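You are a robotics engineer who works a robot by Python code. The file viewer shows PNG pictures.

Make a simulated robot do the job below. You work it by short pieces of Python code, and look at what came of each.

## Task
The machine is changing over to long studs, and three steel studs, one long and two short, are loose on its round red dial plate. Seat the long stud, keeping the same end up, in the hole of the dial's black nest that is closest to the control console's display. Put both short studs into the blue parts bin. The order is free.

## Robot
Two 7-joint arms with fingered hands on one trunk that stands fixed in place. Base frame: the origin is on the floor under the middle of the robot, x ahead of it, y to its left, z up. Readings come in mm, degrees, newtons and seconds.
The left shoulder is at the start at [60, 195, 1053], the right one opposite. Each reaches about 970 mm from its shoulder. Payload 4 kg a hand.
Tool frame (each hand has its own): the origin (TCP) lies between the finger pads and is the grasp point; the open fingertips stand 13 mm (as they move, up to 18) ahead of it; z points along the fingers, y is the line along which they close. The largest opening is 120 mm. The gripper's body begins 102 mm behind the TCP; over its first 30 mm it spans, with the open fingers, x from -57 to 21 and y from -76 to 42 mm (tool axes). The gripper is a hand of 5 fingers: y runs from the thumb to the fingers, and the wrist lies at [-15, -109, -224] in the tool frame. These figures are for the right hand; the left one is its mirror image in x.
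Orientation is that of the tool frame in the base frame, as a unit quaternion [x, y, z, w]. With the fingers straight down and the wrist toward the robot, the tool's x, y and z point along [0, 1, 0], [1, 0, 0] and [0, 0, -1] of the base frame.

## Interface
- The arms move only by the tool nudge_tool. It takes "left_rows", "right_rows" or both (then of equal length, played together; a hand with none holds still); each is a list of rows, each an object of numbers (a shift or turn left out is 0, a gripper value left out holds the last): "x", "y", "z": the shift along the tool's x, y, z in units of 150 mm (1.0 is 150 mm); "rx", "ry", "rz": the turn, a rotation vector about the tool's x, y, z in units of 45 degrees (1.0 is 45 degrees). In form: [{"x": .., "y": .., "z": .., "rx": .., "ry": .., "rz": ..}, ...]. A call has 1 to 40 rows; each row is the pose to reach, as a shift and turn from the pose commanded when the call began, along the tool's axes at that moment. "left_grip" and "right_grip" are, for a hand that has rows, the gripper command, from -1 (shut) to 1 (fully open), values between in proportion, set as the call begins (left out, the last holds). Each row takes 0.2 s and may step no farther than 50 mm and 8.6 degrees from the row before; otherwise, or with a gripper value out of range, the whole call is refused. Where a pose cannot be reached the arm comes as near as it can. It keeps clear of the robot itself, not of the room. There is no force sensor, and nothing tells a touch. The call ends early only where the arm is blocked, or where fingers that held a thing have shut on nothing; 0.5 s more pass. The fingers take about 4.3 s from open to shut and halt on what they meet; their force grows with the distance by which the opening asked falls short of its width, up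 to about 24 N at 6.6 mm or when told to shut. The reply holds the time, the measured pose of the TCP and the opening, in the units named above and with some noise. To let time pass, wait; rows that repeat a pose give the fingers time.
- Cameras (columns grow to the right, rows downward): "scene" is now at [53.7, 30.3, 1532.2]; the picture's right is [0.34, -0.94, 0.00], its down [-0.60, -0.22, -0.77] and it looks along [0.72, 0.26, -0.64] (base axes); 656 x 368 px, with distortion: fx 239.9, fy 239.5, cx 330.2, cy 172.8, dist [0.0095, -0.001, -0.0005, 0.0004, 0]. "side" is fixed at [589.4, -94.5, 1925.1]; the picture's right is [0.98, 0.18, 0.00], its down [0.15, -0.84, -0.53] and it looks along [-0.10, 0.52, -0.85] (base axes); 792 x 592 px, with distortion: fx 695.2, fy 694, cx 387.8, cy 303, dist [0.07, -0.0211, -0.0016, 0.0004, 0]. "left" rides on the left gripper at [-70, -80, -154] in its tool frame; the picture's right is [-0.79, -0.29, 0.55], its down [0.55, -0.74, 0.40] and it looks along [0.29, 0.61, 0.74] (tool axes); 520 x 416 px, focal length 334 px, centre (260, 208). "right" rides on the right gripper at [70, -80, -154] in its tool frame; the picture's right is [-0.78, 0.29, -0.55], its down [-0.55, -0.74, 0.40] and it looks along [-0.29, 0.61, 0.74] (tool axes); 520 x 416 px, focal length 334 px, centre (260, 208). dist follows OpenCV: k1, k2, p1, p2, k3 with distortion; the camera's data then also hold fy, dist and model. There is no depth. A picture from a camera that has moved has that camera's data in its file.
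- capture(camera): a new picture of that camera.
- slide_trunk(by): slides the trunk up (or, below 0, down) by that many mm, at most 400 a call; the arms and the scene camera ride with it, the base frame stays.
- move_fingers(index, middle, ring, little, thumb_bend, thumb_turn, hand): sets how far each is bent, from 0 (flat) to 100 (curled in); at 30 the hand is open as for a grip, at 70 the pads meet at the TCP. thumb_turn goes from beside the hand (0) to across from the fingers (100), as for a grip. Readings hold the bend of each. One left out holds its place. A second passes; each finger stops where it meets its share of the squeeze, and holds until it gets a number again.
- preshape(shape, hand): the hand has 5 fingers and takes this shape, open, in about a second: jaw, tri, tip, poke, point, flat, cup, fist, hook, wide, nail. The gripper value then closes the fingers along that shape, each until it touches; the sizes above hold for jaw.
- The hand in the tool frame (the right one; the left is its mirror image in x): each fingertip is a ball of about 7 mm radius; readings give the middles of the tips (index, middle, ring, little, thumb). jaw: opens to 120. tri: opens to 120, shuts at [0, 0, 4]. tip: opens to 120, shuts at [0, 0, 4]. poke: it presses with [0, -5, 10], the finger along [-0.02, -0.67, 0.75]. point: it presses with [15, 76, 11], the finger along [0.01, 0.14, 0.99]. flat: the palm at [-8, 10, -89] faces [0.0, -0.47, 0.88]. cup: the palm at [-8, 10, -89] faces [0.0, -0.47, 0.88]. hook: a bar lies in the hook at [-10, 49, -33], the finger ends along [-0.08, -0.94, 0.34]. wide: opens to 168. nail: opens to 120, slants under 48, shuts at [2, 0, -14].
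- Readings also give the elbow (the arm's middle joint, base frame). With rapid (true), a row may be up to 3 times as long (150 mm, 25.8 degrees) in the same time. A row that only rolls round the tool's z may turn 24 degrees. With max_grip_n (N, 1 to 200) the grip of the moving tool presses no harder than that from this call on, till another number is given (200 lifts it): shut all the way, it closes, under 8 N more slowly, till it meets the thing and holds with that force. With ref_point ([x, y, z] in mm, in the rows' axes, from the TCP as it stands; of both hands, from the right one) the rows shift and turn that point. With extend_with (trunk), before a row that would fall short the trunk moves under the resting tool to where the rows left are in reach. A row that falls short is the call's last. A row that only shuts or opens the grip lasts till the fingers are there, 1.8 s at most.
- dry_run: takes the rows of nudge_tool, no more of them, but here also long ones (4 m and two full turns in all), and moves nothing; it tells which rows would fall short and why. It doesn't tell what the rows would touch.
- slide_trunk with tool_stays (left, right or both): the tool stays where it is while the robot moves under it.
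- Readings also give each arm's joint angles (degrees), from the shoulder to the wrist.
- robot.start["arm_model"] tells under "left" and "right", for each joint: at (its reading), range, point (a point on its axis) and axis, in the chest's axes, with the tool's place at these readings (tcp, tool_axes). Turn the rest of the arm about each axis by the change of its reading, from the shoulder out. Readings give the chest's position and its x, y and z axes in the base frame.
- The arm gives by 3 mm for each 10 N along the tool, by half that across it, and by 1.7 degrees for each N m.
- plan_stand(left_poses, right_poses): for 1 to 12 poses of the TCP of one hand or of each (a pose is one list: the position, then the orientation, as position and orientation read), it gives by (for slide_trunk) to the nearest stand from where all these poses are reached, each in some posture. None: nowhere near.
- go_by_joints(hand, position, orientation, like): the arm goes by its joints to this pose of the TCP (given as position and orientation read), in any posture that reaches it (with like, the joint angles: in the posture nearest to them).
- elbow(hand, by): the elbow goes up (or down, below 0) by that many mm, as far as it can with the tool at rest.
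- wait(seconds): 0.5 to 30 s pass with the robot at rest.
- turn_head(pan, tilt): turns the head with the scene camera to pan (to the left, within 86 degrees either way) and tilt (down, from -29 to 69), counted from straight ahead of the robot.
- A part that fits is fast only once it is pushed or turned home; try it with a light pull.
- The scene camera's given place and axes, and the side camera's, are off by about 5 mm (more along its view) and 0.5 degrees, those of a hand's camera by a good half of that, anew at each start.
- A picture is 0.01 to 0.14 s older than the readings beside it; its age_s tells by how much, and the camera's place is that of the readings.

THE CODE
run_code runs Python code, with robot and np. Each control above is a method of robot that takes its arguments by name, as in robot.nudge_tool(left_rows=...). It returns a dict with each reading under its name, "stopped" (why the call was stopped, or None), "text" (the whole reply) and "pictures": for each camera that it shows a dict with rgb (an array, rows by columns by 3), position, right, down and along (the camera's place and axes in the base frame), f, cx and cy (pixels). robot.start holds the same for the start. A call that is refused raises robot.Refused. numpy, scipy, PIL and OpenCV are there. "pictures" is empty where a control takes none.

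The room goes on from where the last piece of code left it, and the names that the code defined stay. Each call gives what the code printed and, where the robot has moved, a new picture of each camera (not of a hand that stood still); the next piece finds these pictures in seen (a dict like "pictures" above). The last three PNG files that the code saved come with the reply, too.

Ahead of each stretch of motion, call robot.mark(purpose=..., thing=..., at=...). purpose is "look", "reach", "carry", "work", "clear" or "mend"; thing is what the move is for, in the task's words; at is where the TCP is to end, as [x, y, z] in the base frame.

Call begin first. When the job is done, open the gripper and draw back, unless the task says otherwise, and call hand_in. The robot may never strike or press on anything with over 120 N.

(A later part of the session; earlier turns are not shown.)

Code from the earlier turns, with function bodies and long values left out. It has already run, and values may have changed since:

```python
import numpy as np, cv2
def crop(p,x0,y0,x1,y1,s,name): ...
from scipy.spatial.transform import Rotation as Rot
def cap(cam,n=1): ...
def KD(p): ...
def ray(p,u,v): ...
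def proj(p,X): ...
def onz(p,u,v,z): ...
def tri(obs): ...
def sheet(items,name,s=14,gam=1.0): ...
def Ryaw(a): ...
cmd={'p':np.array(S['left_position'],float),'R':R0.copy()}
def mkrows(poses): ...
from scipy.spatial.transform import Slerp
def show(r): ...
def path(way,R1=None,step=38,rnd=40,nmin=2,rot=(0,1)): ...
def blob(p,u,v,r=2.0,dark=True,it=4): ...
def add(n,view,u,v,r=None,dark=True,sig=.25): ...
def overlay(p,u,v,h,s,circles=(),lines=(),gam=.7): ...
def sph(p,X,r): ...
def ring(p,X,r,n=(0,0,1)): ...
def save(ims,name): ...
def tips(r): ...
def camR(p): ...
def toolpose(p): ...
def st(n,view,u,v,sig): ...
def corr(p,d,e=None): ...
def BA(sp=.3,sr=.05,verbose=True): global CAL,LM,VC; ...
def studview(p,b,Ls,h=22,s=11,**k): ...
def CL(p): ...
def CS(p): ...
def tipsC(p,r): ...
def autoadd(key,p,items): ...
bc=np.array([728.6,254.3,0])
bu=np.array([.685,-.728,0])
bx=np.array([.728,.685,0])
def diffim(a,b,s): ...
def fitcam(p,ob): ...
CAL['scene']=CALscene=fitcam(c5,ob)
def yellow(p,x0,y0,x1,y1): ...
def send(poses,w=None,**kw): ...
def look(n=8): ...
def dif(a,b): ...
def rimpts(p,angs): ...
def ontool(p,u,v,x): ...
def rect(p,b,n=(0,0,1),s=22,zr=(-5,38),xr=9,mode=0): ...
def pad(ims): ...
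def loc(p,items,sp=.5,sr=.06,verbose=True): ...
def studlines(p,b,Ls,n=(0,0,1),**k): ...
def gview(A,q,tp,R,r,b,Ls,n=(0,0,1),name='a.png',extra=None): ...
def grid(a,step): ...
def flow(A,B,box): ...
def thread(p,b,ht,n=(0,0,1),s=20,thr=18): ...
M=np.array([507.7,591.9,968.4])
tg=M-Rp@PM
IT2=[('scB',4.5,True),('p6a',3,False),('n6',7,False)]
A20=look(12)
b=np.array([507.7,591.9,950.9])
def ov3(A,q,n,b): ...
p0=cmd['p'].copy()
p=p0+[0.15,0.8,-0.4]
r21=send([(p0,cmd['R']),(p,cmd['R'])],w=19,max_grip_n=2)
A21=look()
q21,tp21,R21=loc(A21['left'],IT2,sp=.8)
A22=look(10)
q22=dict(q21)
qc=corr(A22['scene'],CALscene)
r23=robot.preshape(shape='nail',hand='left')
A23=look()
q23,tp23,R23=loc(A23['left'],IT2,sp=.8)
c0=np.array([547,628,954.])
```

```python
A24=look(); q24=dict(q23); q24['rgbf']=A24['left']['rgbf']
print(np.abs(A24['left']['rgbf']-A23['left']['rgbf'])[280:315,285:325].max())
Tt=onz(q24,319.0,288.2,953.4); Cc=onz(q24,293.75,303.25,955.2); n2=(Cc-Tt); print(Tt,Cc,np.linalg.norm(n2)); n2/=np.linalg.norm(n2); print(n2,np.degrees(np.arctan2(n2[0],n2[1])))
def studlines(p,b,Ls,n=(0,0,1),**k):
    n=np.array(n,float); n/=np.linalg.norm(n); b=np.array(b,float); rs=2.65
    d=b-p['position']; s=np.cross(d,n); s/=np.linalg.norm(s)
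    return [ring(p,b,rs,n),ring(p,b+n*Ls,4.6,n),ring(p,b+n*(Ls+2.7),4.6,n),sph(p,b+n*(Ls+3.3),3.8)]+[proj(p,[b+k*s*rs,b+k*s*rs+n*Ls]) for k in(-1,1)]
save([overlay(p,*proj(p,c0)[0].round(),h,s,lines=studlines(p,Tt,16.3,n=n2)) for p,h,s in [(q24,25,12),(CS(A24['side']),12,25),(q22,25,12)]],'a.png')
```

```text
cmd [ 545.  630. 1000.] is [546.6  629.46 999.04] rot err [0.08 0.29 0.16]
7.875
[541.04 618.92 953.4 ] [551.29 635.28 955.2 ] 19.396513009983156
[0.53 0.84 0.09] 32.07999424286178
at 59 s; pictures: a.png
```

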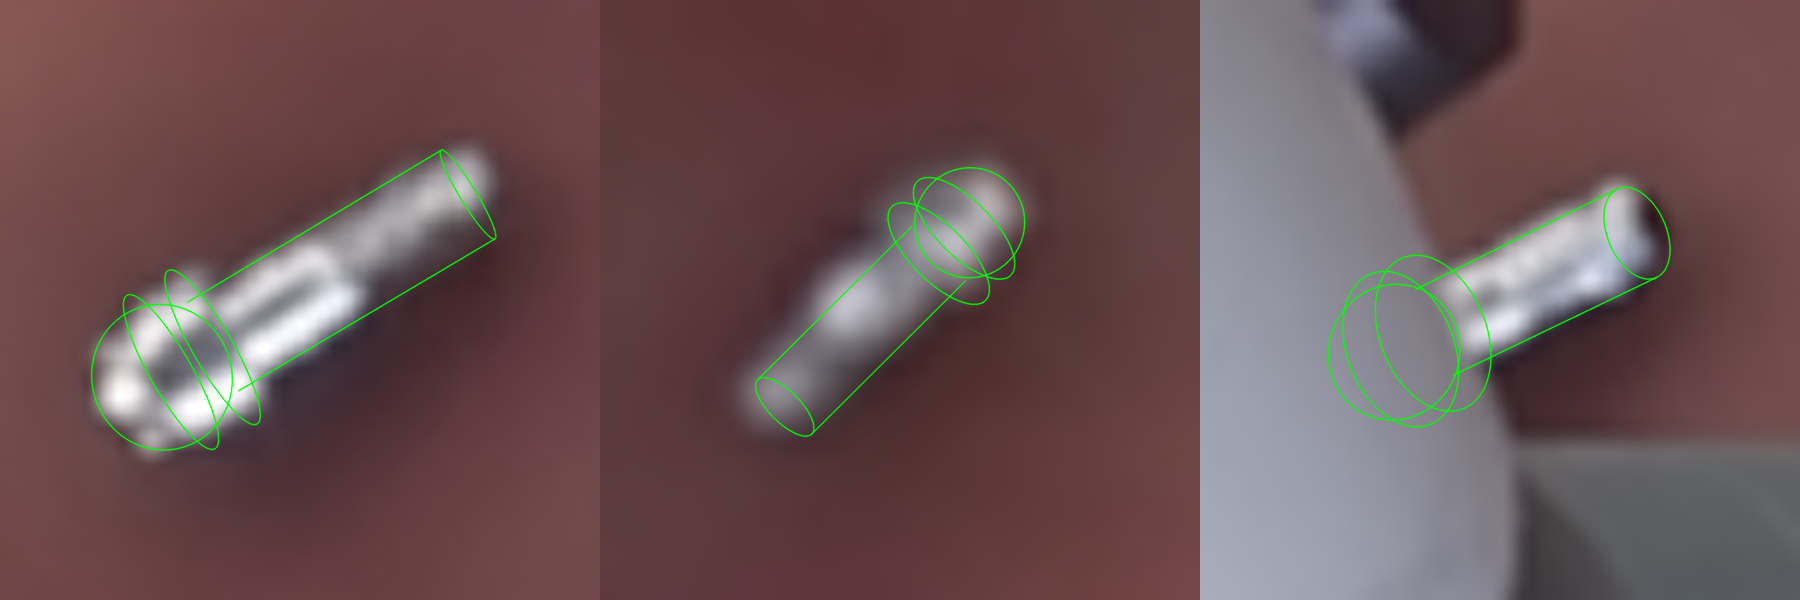

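```python
Rg=Ryaw(-32)@Rot.from_euler('x',-2,degrees=True).as_matrix()
M=Tt+18.2*n2; M2=M.copy(); M[2]=957.0; tg=M-Rg@np.array([-1.9,-0.2,-13.5]); print(M,tg)
p0=cmd['p'].copy(); p1=tg-[1.2,0.6,0]+[0,0,4]; sl=Slerp([0,1],Rot.from_matrix([cmd['R'],Rg])); ps=[]
for t in np.arange(1,20)/19:
    u=t**1.8; s=3*u*u-2*u**3; h=min(1,t*1.4); h=3*h*h-2*h**3
    ps.append((p0+(p1-p0)*[h,h,s],sl(h).as_matrix()))
print([round(p[2]) for p,R in ps])
r25=send(ps,w=20); show(r25)
IT3=[('scB',6,True),('p6a',3,False),('n6',8,False)]
A25=look(4); q25,tp25,R25=loc(A25['left'],IT3,sp=.8); print('want',tg)
gview(A25,q25,tp25,R25,r25,Tt,16.3,n2,extra=lambda p:[sph(p,M,.3)])
```

```text
[550.66 634.27 957.  ] [552.24 635.53 943.52]
[1000, 1000, 1000, 999, 999, 998, 996, 994, 991, 988, 983, 979, 973, 968, 962, 957, 952, 949, 948]
stopped None
time 65.6
left_position [552.4, 636.1, 947.0]
left_orientation [0.875, 0.483, 0.009, 0.015]
left_grip_width 21.0
left_bend [71.0, 93.0, 95.0, 96.0, 52.0, 100.0]
left_fingertips [[-0.8, 16.5, -13.7], [8.1, -8.0, -55.9], [23.8, -10.0, -65.7], [37.6, -11.5, -72.9], [-1.2, -18.0, -13.9]]
left_joint angles [34.2, 38.7, -18.0, 48.5, 37.4, 74.6, -88.3]
left_elbow [260.6, 422.4, 1238.7]
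chest position [1.5, 0.2, 1052.8]
cmd [551.04 634.93 947.52] is [551.87 637.17 947.23] rot err [ 0.19 -0.05 -0.2 ]
loc [-0.37 -0.69  0.75 -0.03 -0.01  0.06] res [ 0.33  0.03  0.02  0.28 -0.46 -0.35] tcp [551.51 636.51 947.99]
want [552.24 635.53 943.52]
tips [564.62 627.27 962.25] [535.21 645.28 961.26] mid [550.26 636.06 961.77]
at 66 s; pictures: scene, left, side, a.png, raw_a.png
```

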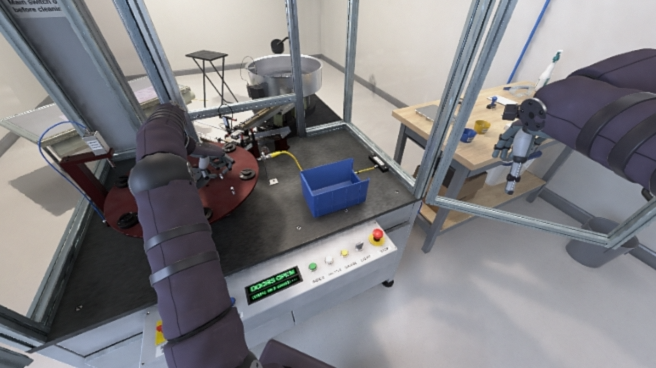

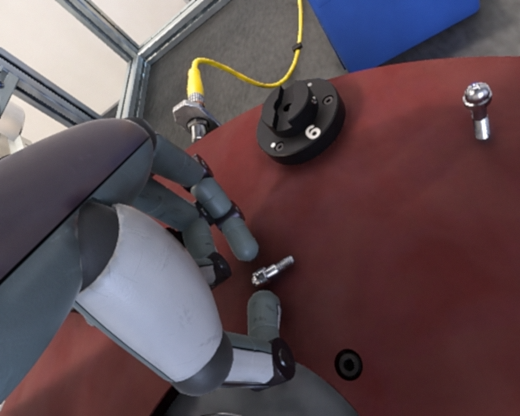

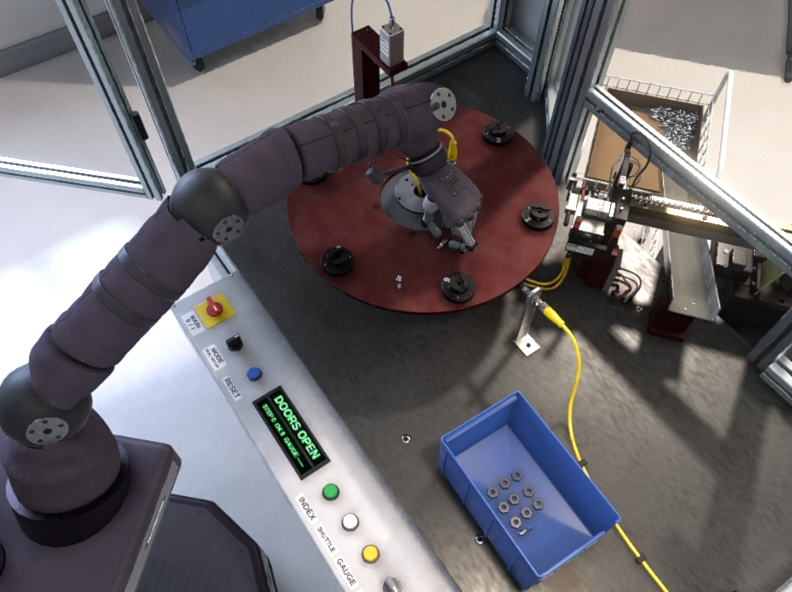

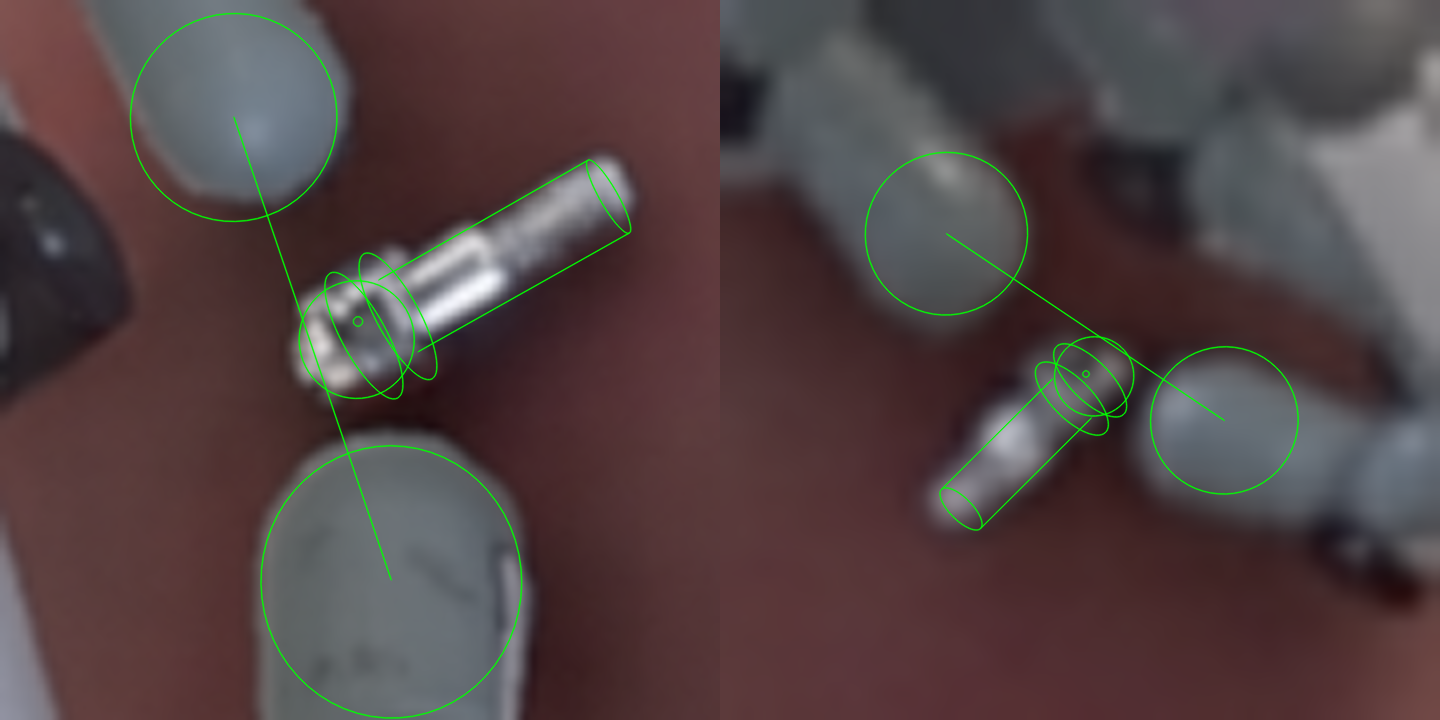

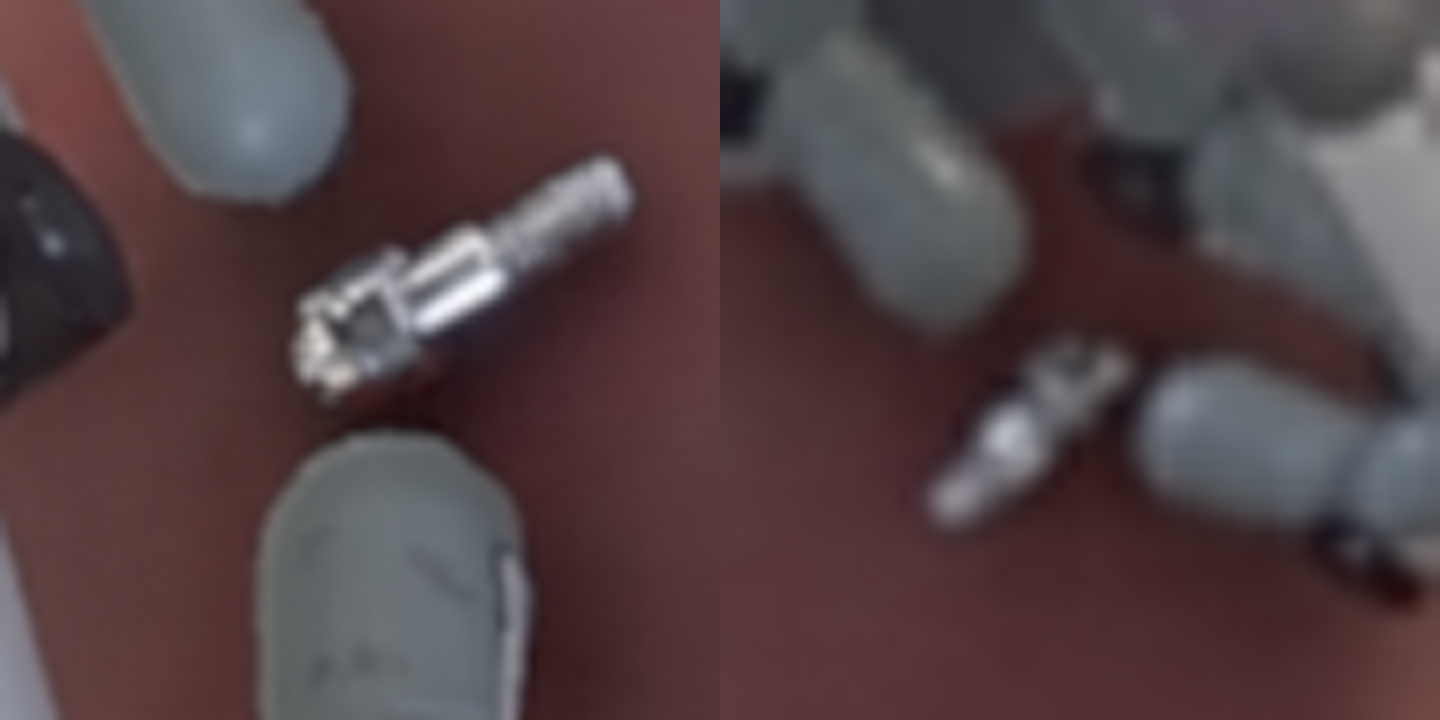

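```python
p0=cmd['p'].copy(); d=np.array([0.6,-1.0,-5.0])
r26=send([(p0+d*.6,cmd['R'])]+[(p0+d,cmd['R'])]*4,w=0,max_grip_n=3.5); show(r26)
A26=look(4); q26,tp26,R26=loc(A26['left'],IT3,sp=.8); print('want',tg)
gview(A26,q26,tp26,R26,r26,Tt,16.3,n2,extra=lambda p:[sph(p,M,.3)])
```

```text
stopped None
time 67.2
left_position [552.8, 634.0, 943.0]
left_orientation [0.875, 0.483, 0.009, 0.015]
left_grip_width 4.8
left_bend [74.0, 95.0, 98.0, 98.0, 53.0, 100.0]
left_fingertips [[-2.9, 6.7, -13.1], [7.6, -6.4, -61.3], [24.2, -9.4, -71.6], [36.8, -9.5, -77.0], [-0.9, -12.8, -15.2]]
left_joint angles [33.9, 38.8, -18.0, 49.1, 37.4, 73.8, -88.6]
left_elbow [259.9, 421.1, 1236.8]
chest position [1.2, 0.0, 1052.8]
cmd [551.64 633.93 942.52] is [554.03 634.21 944.08] rot err [ 0.28 -0.12 -0.15]
loc [-0.67  0.12  0.36  0.01  0.01  0.  ] res [ 0.07  0.08  0.27  0.25 -0.32 -0.34] tcp [553.33 634.36 944.43]
want [552.24 635.53 943.52]
tips [557.05 628.52 957.73] [541.54 640.61 959.18] mid [549.63 634.35 958.47]
at 67 s; pictures: scene, left, side, a.png, raw_a.png
```

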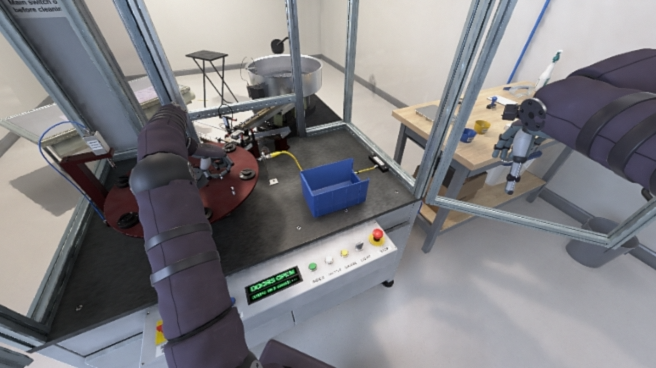

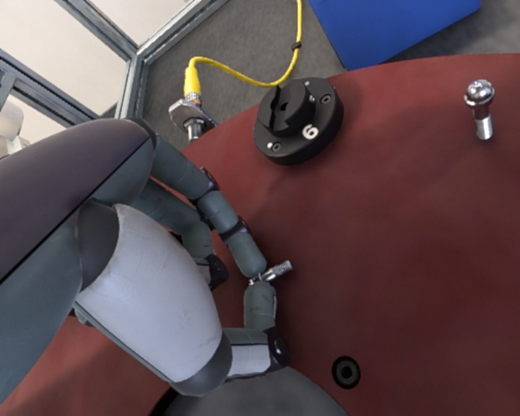

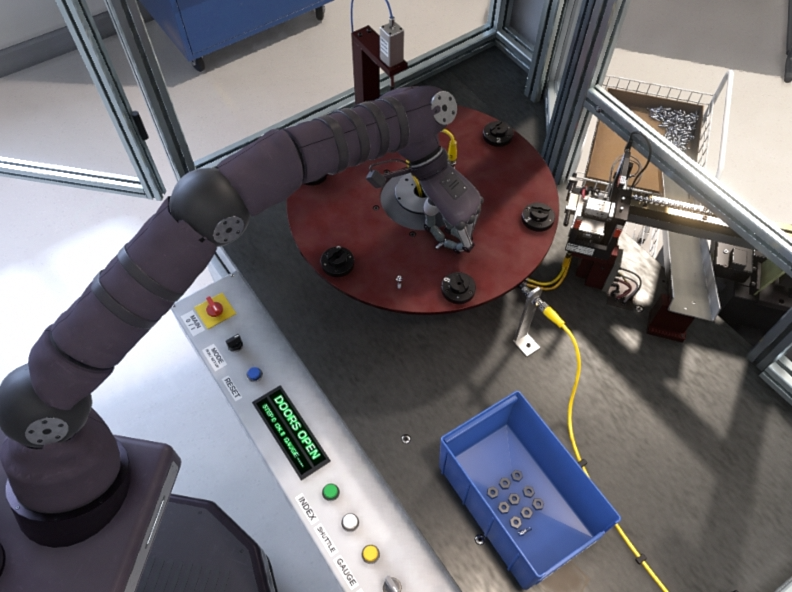

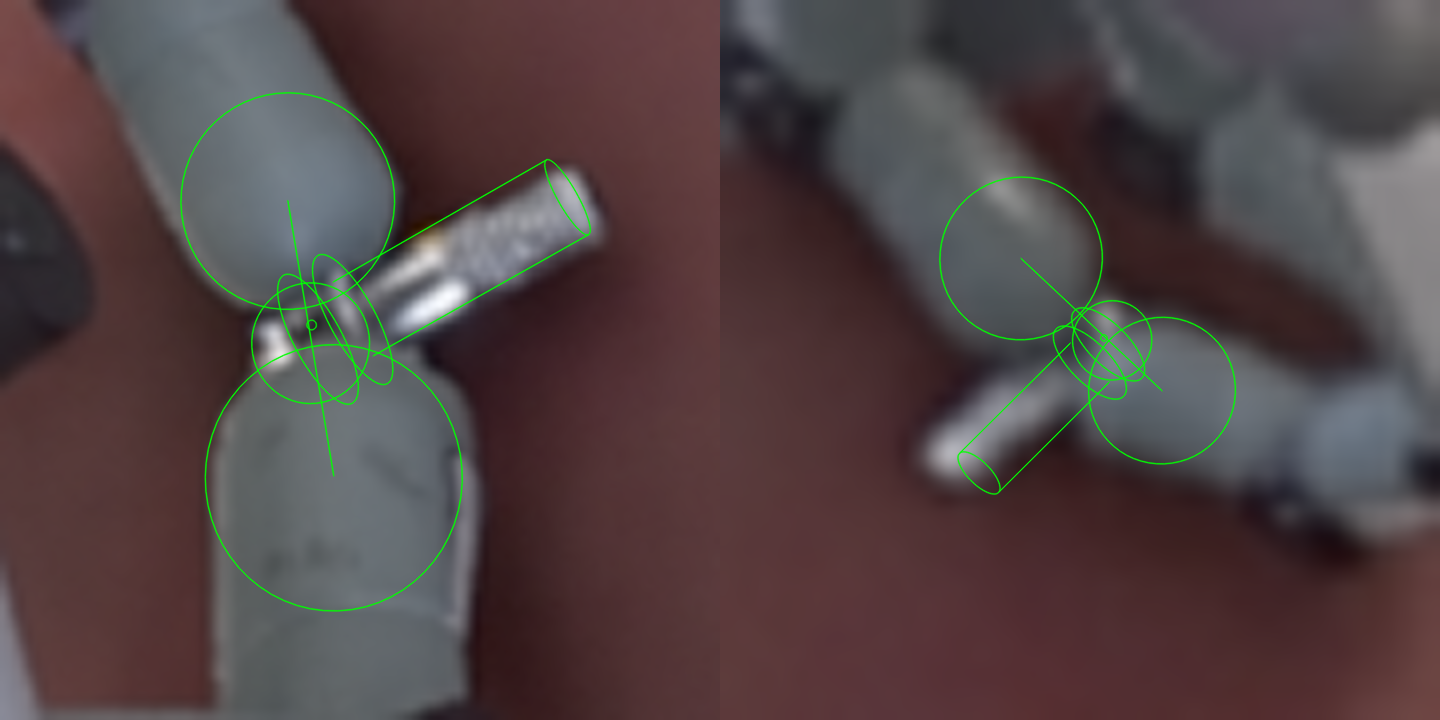

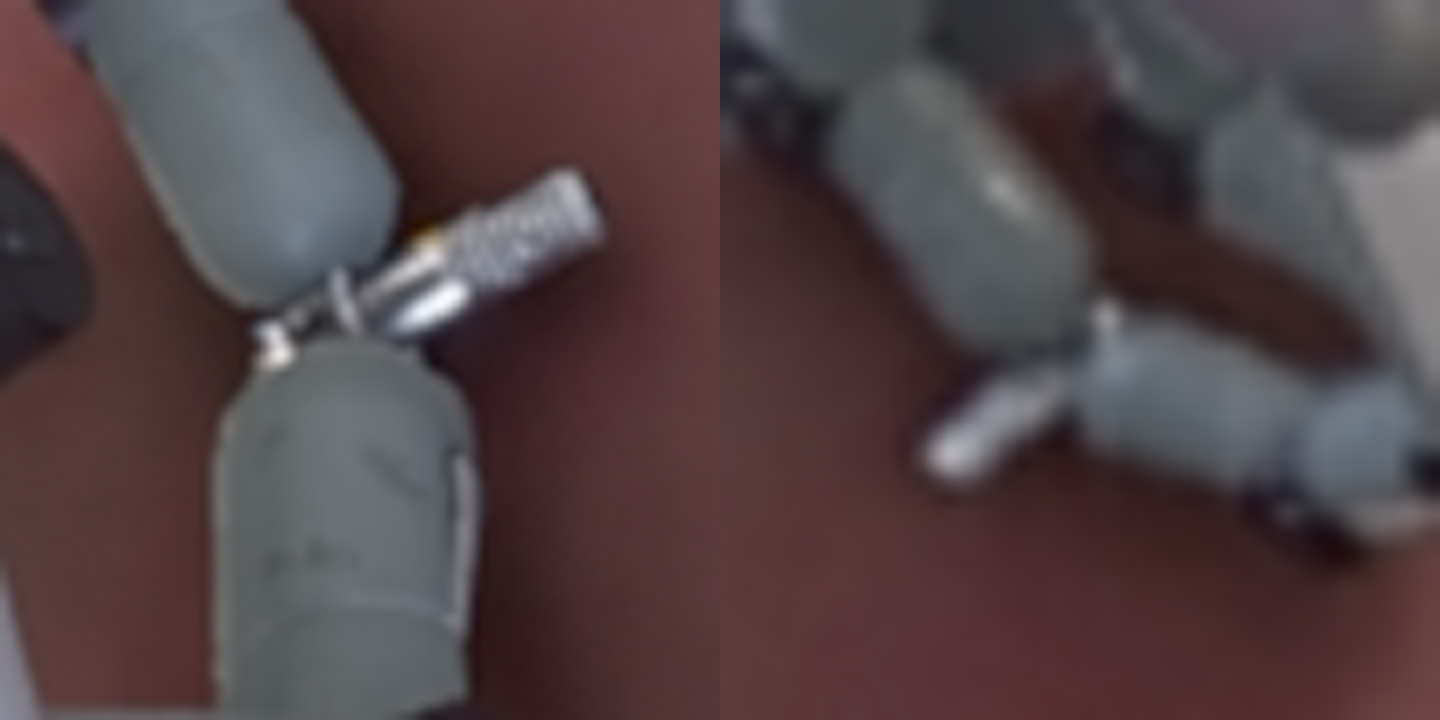

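```python
d2=bc+39*bu+14*bx
robot.mark(purpose='carry',thing='second short stud',at=[float(d2[0]),float(d2[1]),821.])
p0=cmd['p'].copy()
r27=send([(p0+[0,0,z],cmd['R']) for z in (4,12,18)],max_grip_n=1.5); show(r27)
A27=look(4); q27,tp27,R27=loc(A27['left'],IT3,sp=.8)
gview(A27,q27,tp27,R27,r27,Tt+tp27-tp26,16.3,n2)
save([grid(overlay(A['left'],270,280,30,12,gam=.6),60) for A in (A26,A27)],'b.png')
```

```text
stopped None
time 68.5
left_position [550.7, 635.5, 959.4]
left_orientation [0.875, 0.483, 0.009, 0.015]
left_grip_width 3.7
left_bend [74.0, 96.0, 97.0, 98.0, 53.0, 100.0]
left_fingertips [[-2.0, 6.5, -11.7], [7.6, -6.4, -61.3], [23.7, -10.3, -69.9], [36.8, -9.5, -77.0], [-1.1, -14.0, -14.1]]
left_joint angles [33.7, 37.7, -18.0, 48.4, 36.8, 75.3, -87.3]
left_elbow [258.3, 421.0, 1245.5]
chest position [1.5, 0.2, 1052.8]
cmd [551.64 633.93 960.52] is [550.95 633.91 960.01] rot err [ 0.1  -0.06 -0.11]
loc [ 0.2   0.3   0.53  0.01 -0.    0.01] res [ 0.07  0.07  0.31  0.31 -0.43 -0.38] tcp [551.15 634.26 960.55]
tips [555.23 629.31 972.46] [538.28 641.   974.15] mid [547.1  634.94 973.32]
at 68 s; pictures: scene, left, side, a.png, raw_a.png, b.png
```

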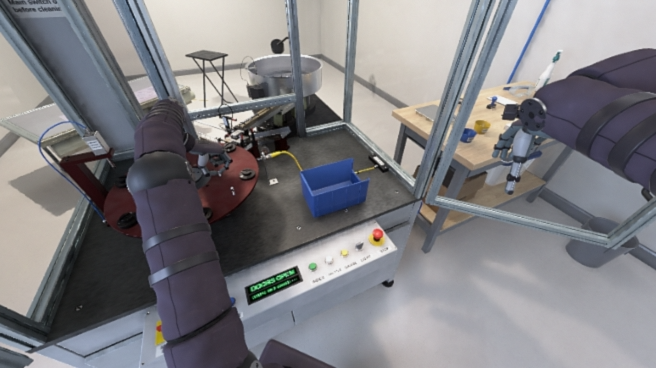

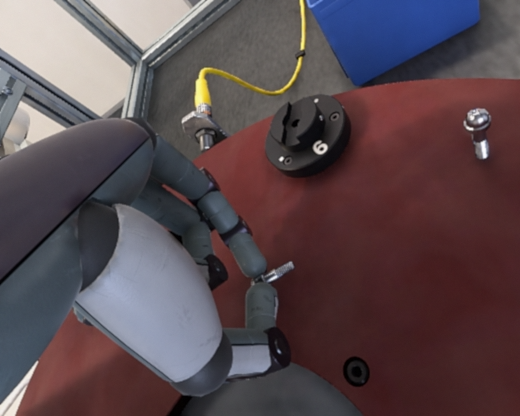

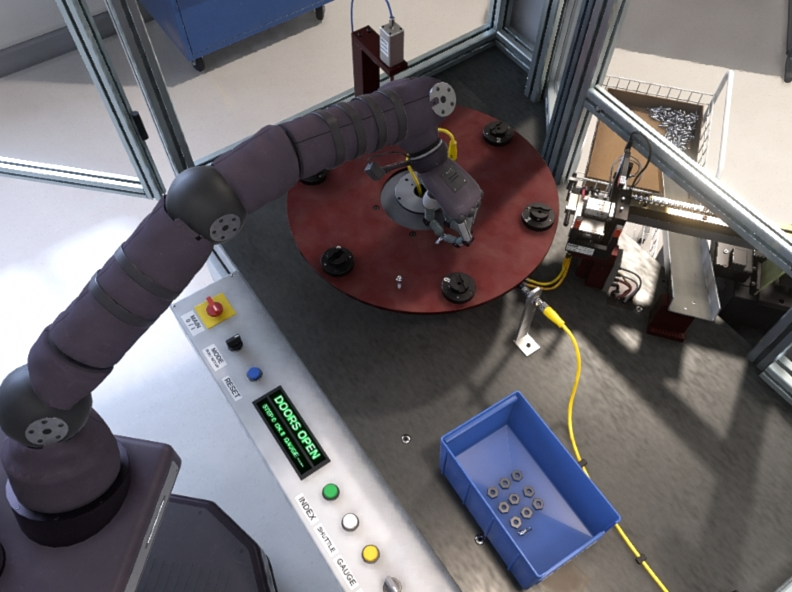

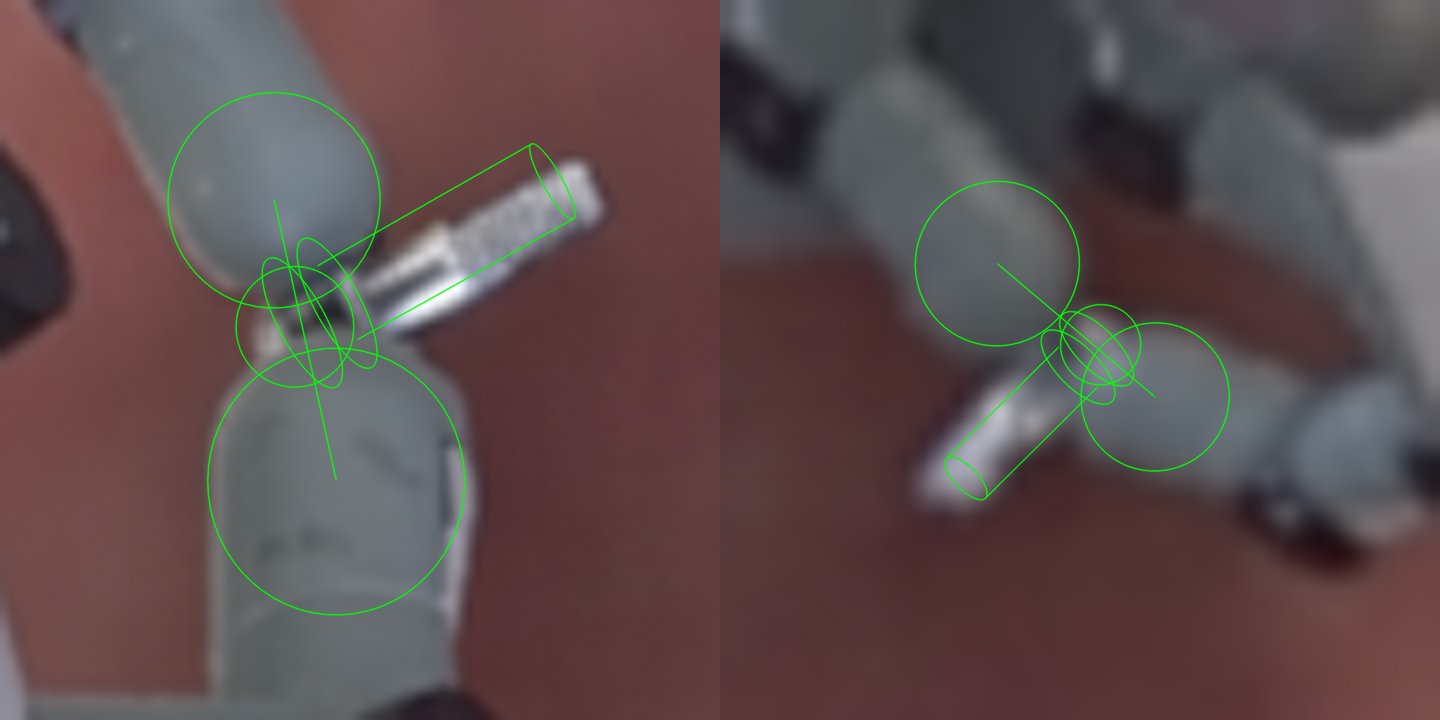

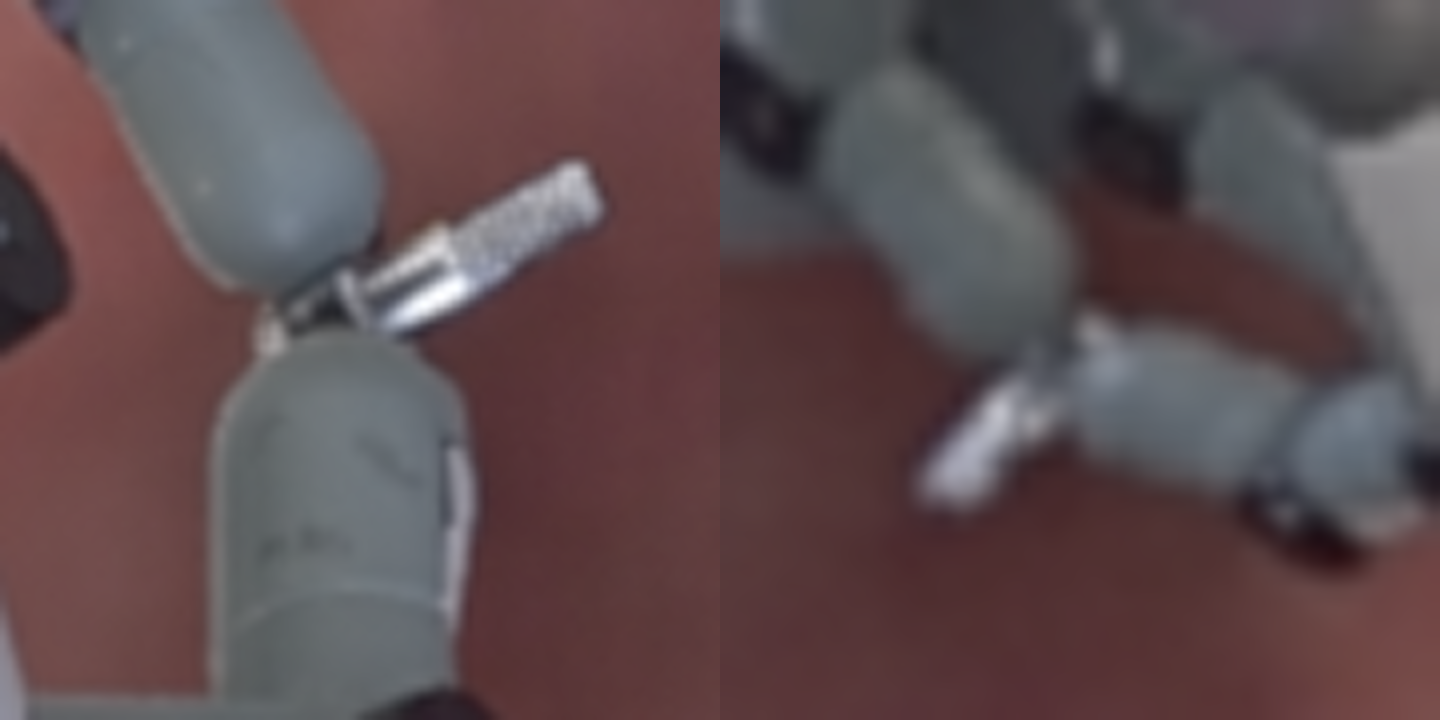

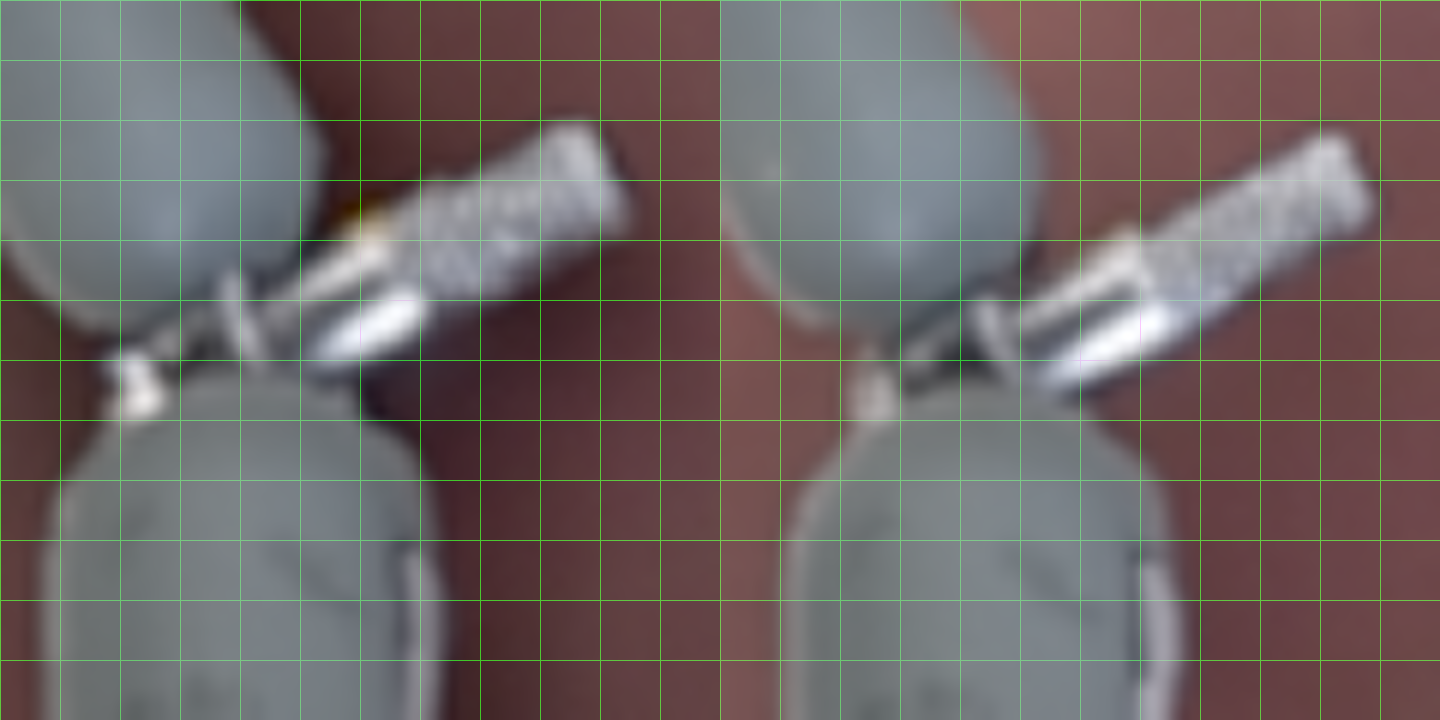

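```python
p0=cmd['p'].copy(); d=np.array([11,-21,5.])
r28=send([(p0+d*k,cmd['R']) for k in (.3,.75,1)]); show(r28)
A28=look(4); q28,tp28,R28=loc(A28['left'],IT3[1:],sp=.8)
gview(A28,q28,tp28,R28,r28,Tt+tp28-tp26,16.3,n2)
save([grid(overlay(A['left'],270,280,30,12,gam=.6),60) for A in (A27,A28)],'b.png')
```

```text
stopped None
time 69.6
left_position [562.5, 614.9, 963.9]
left_orientation [0.875, 0.484, 0.008, 0.015]
left_grip_width 3.2
left_bend [74.0, 95.0, 97.0, 98.0, 53.0, 100.0]
left_fingertips [[-2.0, 6.5, -11.7], [8.2, -8.3, -60.5], [23.7, -9.0, -69.7], [36.9, -10.7, -75.6], [-1.6, -13.4, -14.1]]
left_joint angles [30.8, 36.1, -18.3, 51.9, 36.1, 72.9, -86.3]
left_elbow [258.3, 409.0, 1253.4]
chest position [1.5, 0.1, 1052.8]
cmd [562.64 612.93 965.52] is [561.8  614.12 964.38] rot err [ 0.12  0.07 -0.02]
loc [ 0.55  0.06 -0.62  0.02  0.01 -0.02] res [ 0.77  0.38 -0.71 -0.34] tcp [562.32 614.2  963.74]
tips [566.43 609.25 975.64] [549.72 620.18 977.4 ] mid [558.42 614.5  976.53]
at 70 s; pictures: scene, left, side, a.png, raw_a.png, b.png
```

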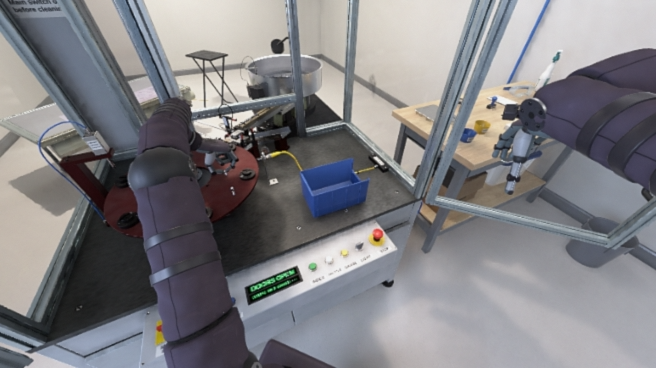

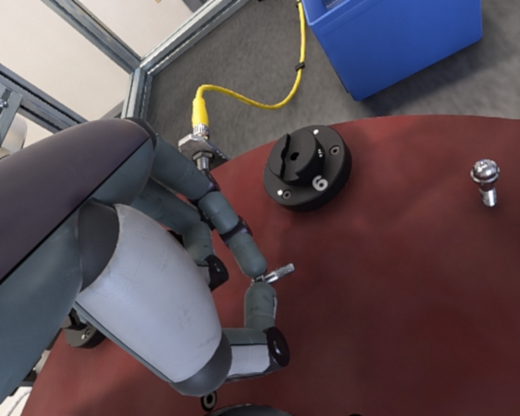

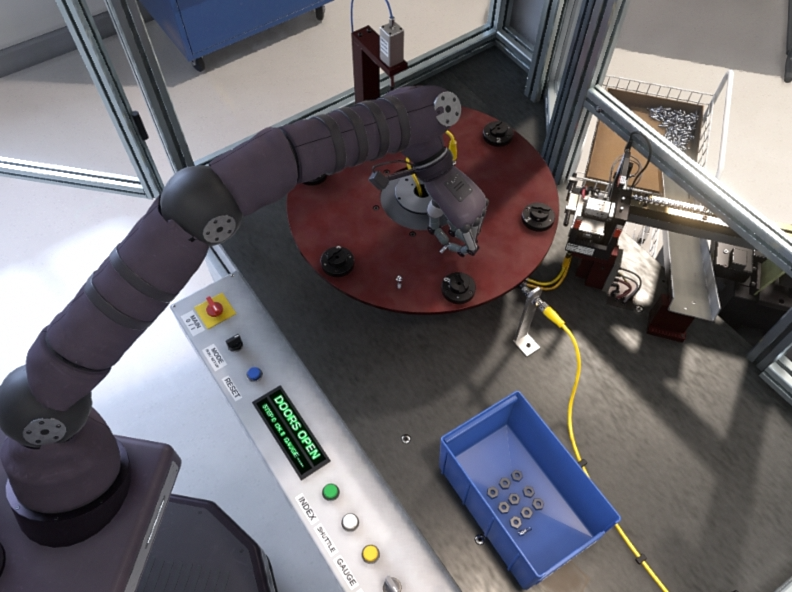

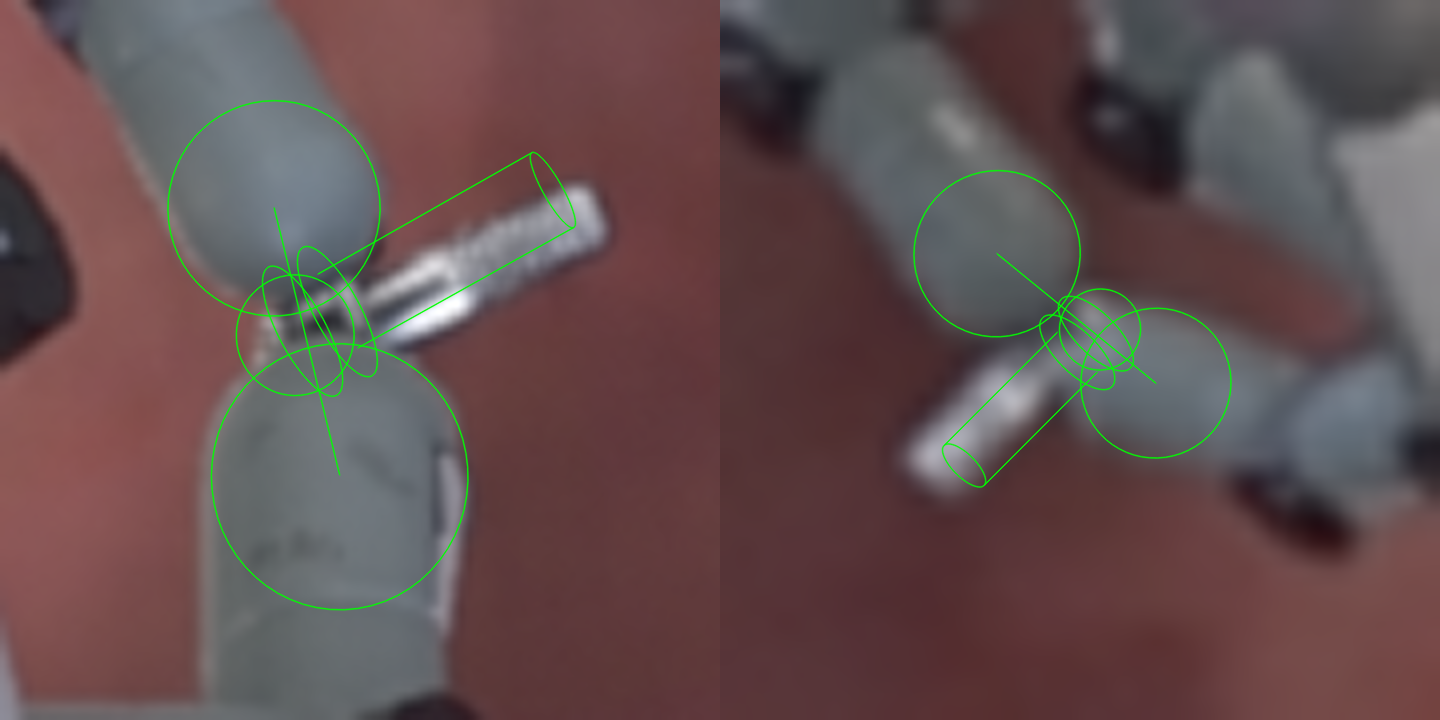

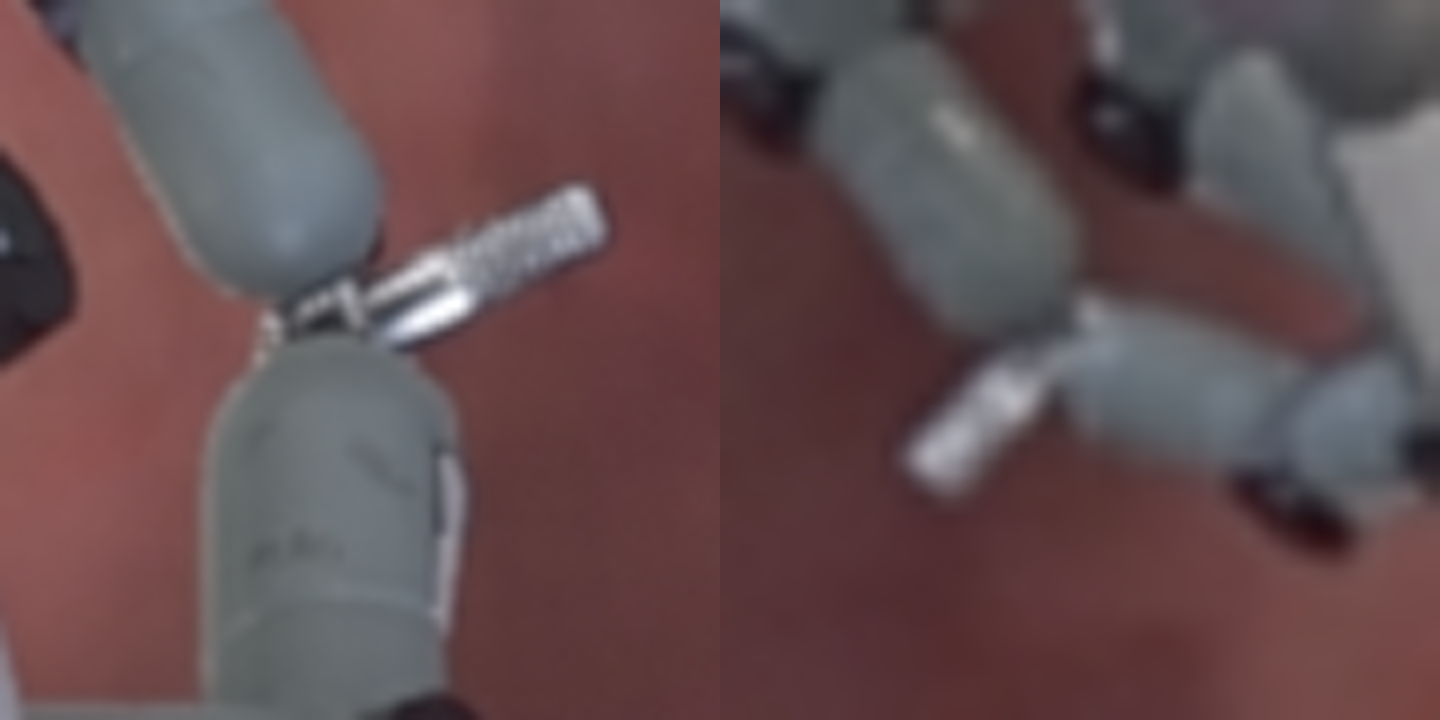

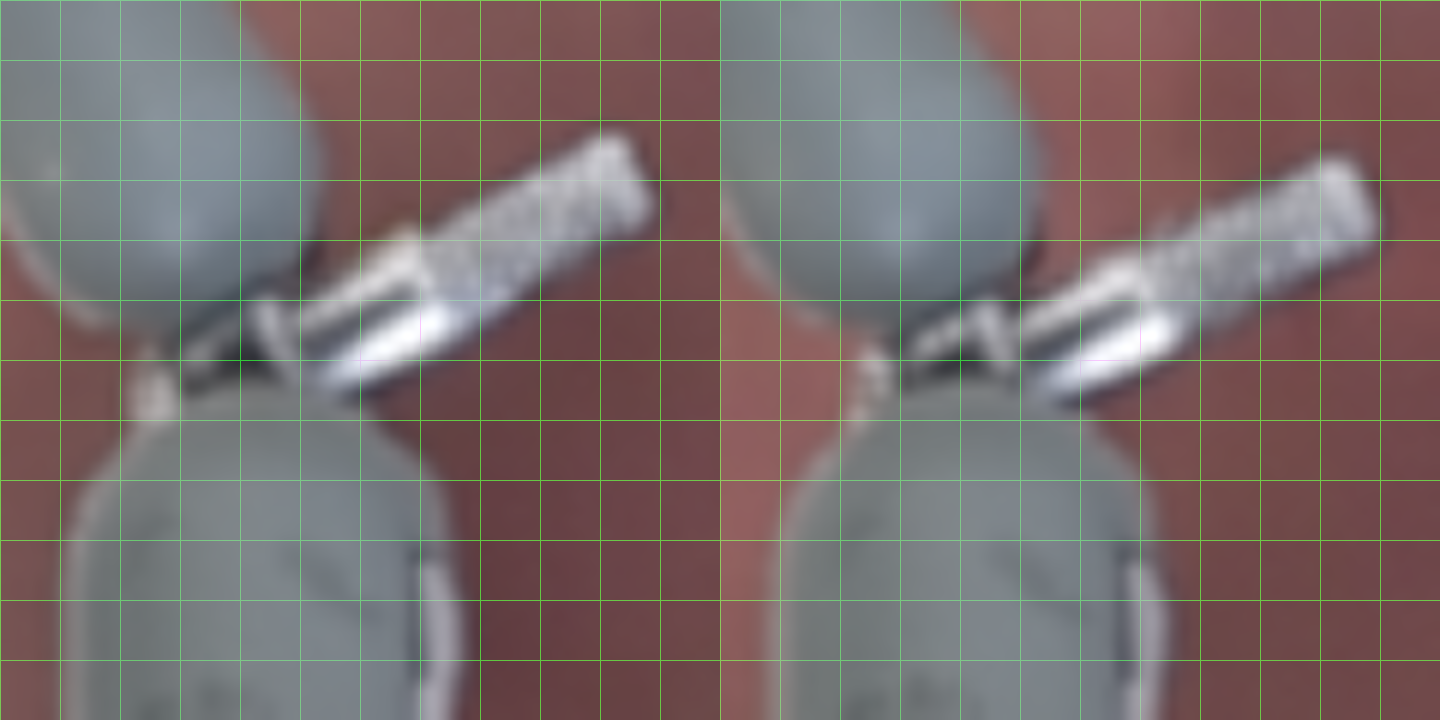

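```python
d2=bc+39*bu+0*bx
robot.mark(purpose='carry',thing='second short stud',at=[float(d2[0]),float(d2[1]),816.])
ps=path([cmd['p']+[8,-24,28],bc-100*bu+12*bx+[0,0,980],d2+[0,0,935],d2+[0,0,816]],Ryaw(-46.7),step=48,rnd=60,rot=(0.0,.6))
print(len(ps)); print(np.array([np.r_[p,(p-bc)@bu,(p-bc)@bx] for p,R in ps]))
dr=robot.dry_run(left_rows=mkrows(ps)); print(dr['text'])
if 'every row is in reach' in dr['text']:
    r29=send(ps,max_grip_n=1.3); show(r29)
    A29=look(3)
    save([overlay(A29['left'],280,280,90,4),overlay(A29['side'],530,500,90,4)],'a.png')
    save([grid(overlay(A['left'],270,280,30,12,gam=.6),60) for A in (A28,A29)],'b.png')
```

```text
16
[[ 563.86  609.26  969.8  -371.25  123.22]
 [ 568.08  597.    981.12 -359.44  117.89]
 [ 577.64  571.21  989.33 -334.12  107.19]
 [ 592.08  533.55  990.56 -296.81   91.9 ]
 [ 608.73  490.54  988.27 -254.09   74.56]
 [ 625.39  447.53  985.98 -211.37   57.22]
 [ 642.04  404.51  983.69 -168.65   39.88]
 [ 659.79  362.04  980.27 -125.57   23.71]
 [ 681.77  322.27  972.31  -81.56   12.47]
 [ 707.67  286.19  959.79  -37.56    6.61]
 [ 734.2   252.62  942.83    5.06    2.93]
 [ 752.    230.11  907.76   33.64    0.46]
 [ 755.32  225.91  867.95   38.97    0.  ]
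 [ 755.32  225.91  839.09   38.97    0.  ]
 [ 755.32  225.91  821.77   38.97    0.  ]
 [ 755.32  225.91  816.     38.97    0.  ]]
every row is in reach
left fingertips at the last pose, as now bent (base frame): [[758.0, 221.0, 827.0], [756.0, 238.0, 875.0], [767.0, 250.0, 885.0], [776.0, 259.0, 891.0], [746.0, 235.0, 829.0]]
stopped None
time 73.8
left_position [755.9, 225.7, 815.0]
left_orientation [0.929, 0.37, -0.003, -0.001]
left_grip_width 3.2
left_bend [74.0, 95.0, 97.0, 98.0, 53.0, 100.0]
left_fingertips [[-2.0, 6.5, -11.7], [8.2, -8.3, -60.5], [23.7, -9.0, -69.7], [36.9, -10.7, -75.6], [-1.6, -13.4, -14.1]]
left_joint angles [-0.7, 57.3, -12.0, 58.2, 28.7, 44.1, -71.9]
left_elbow [375.8, 252.7, 1203.5]
chest position [1.9, 0.6, 1051.8]
cmd [755.32 225.91 816.  ] is [754.59 225.71 815.1 ] rot err [0.01 0.22 0.03]
at 74 s; pictures: scene, left, side, a.png, b.png
```

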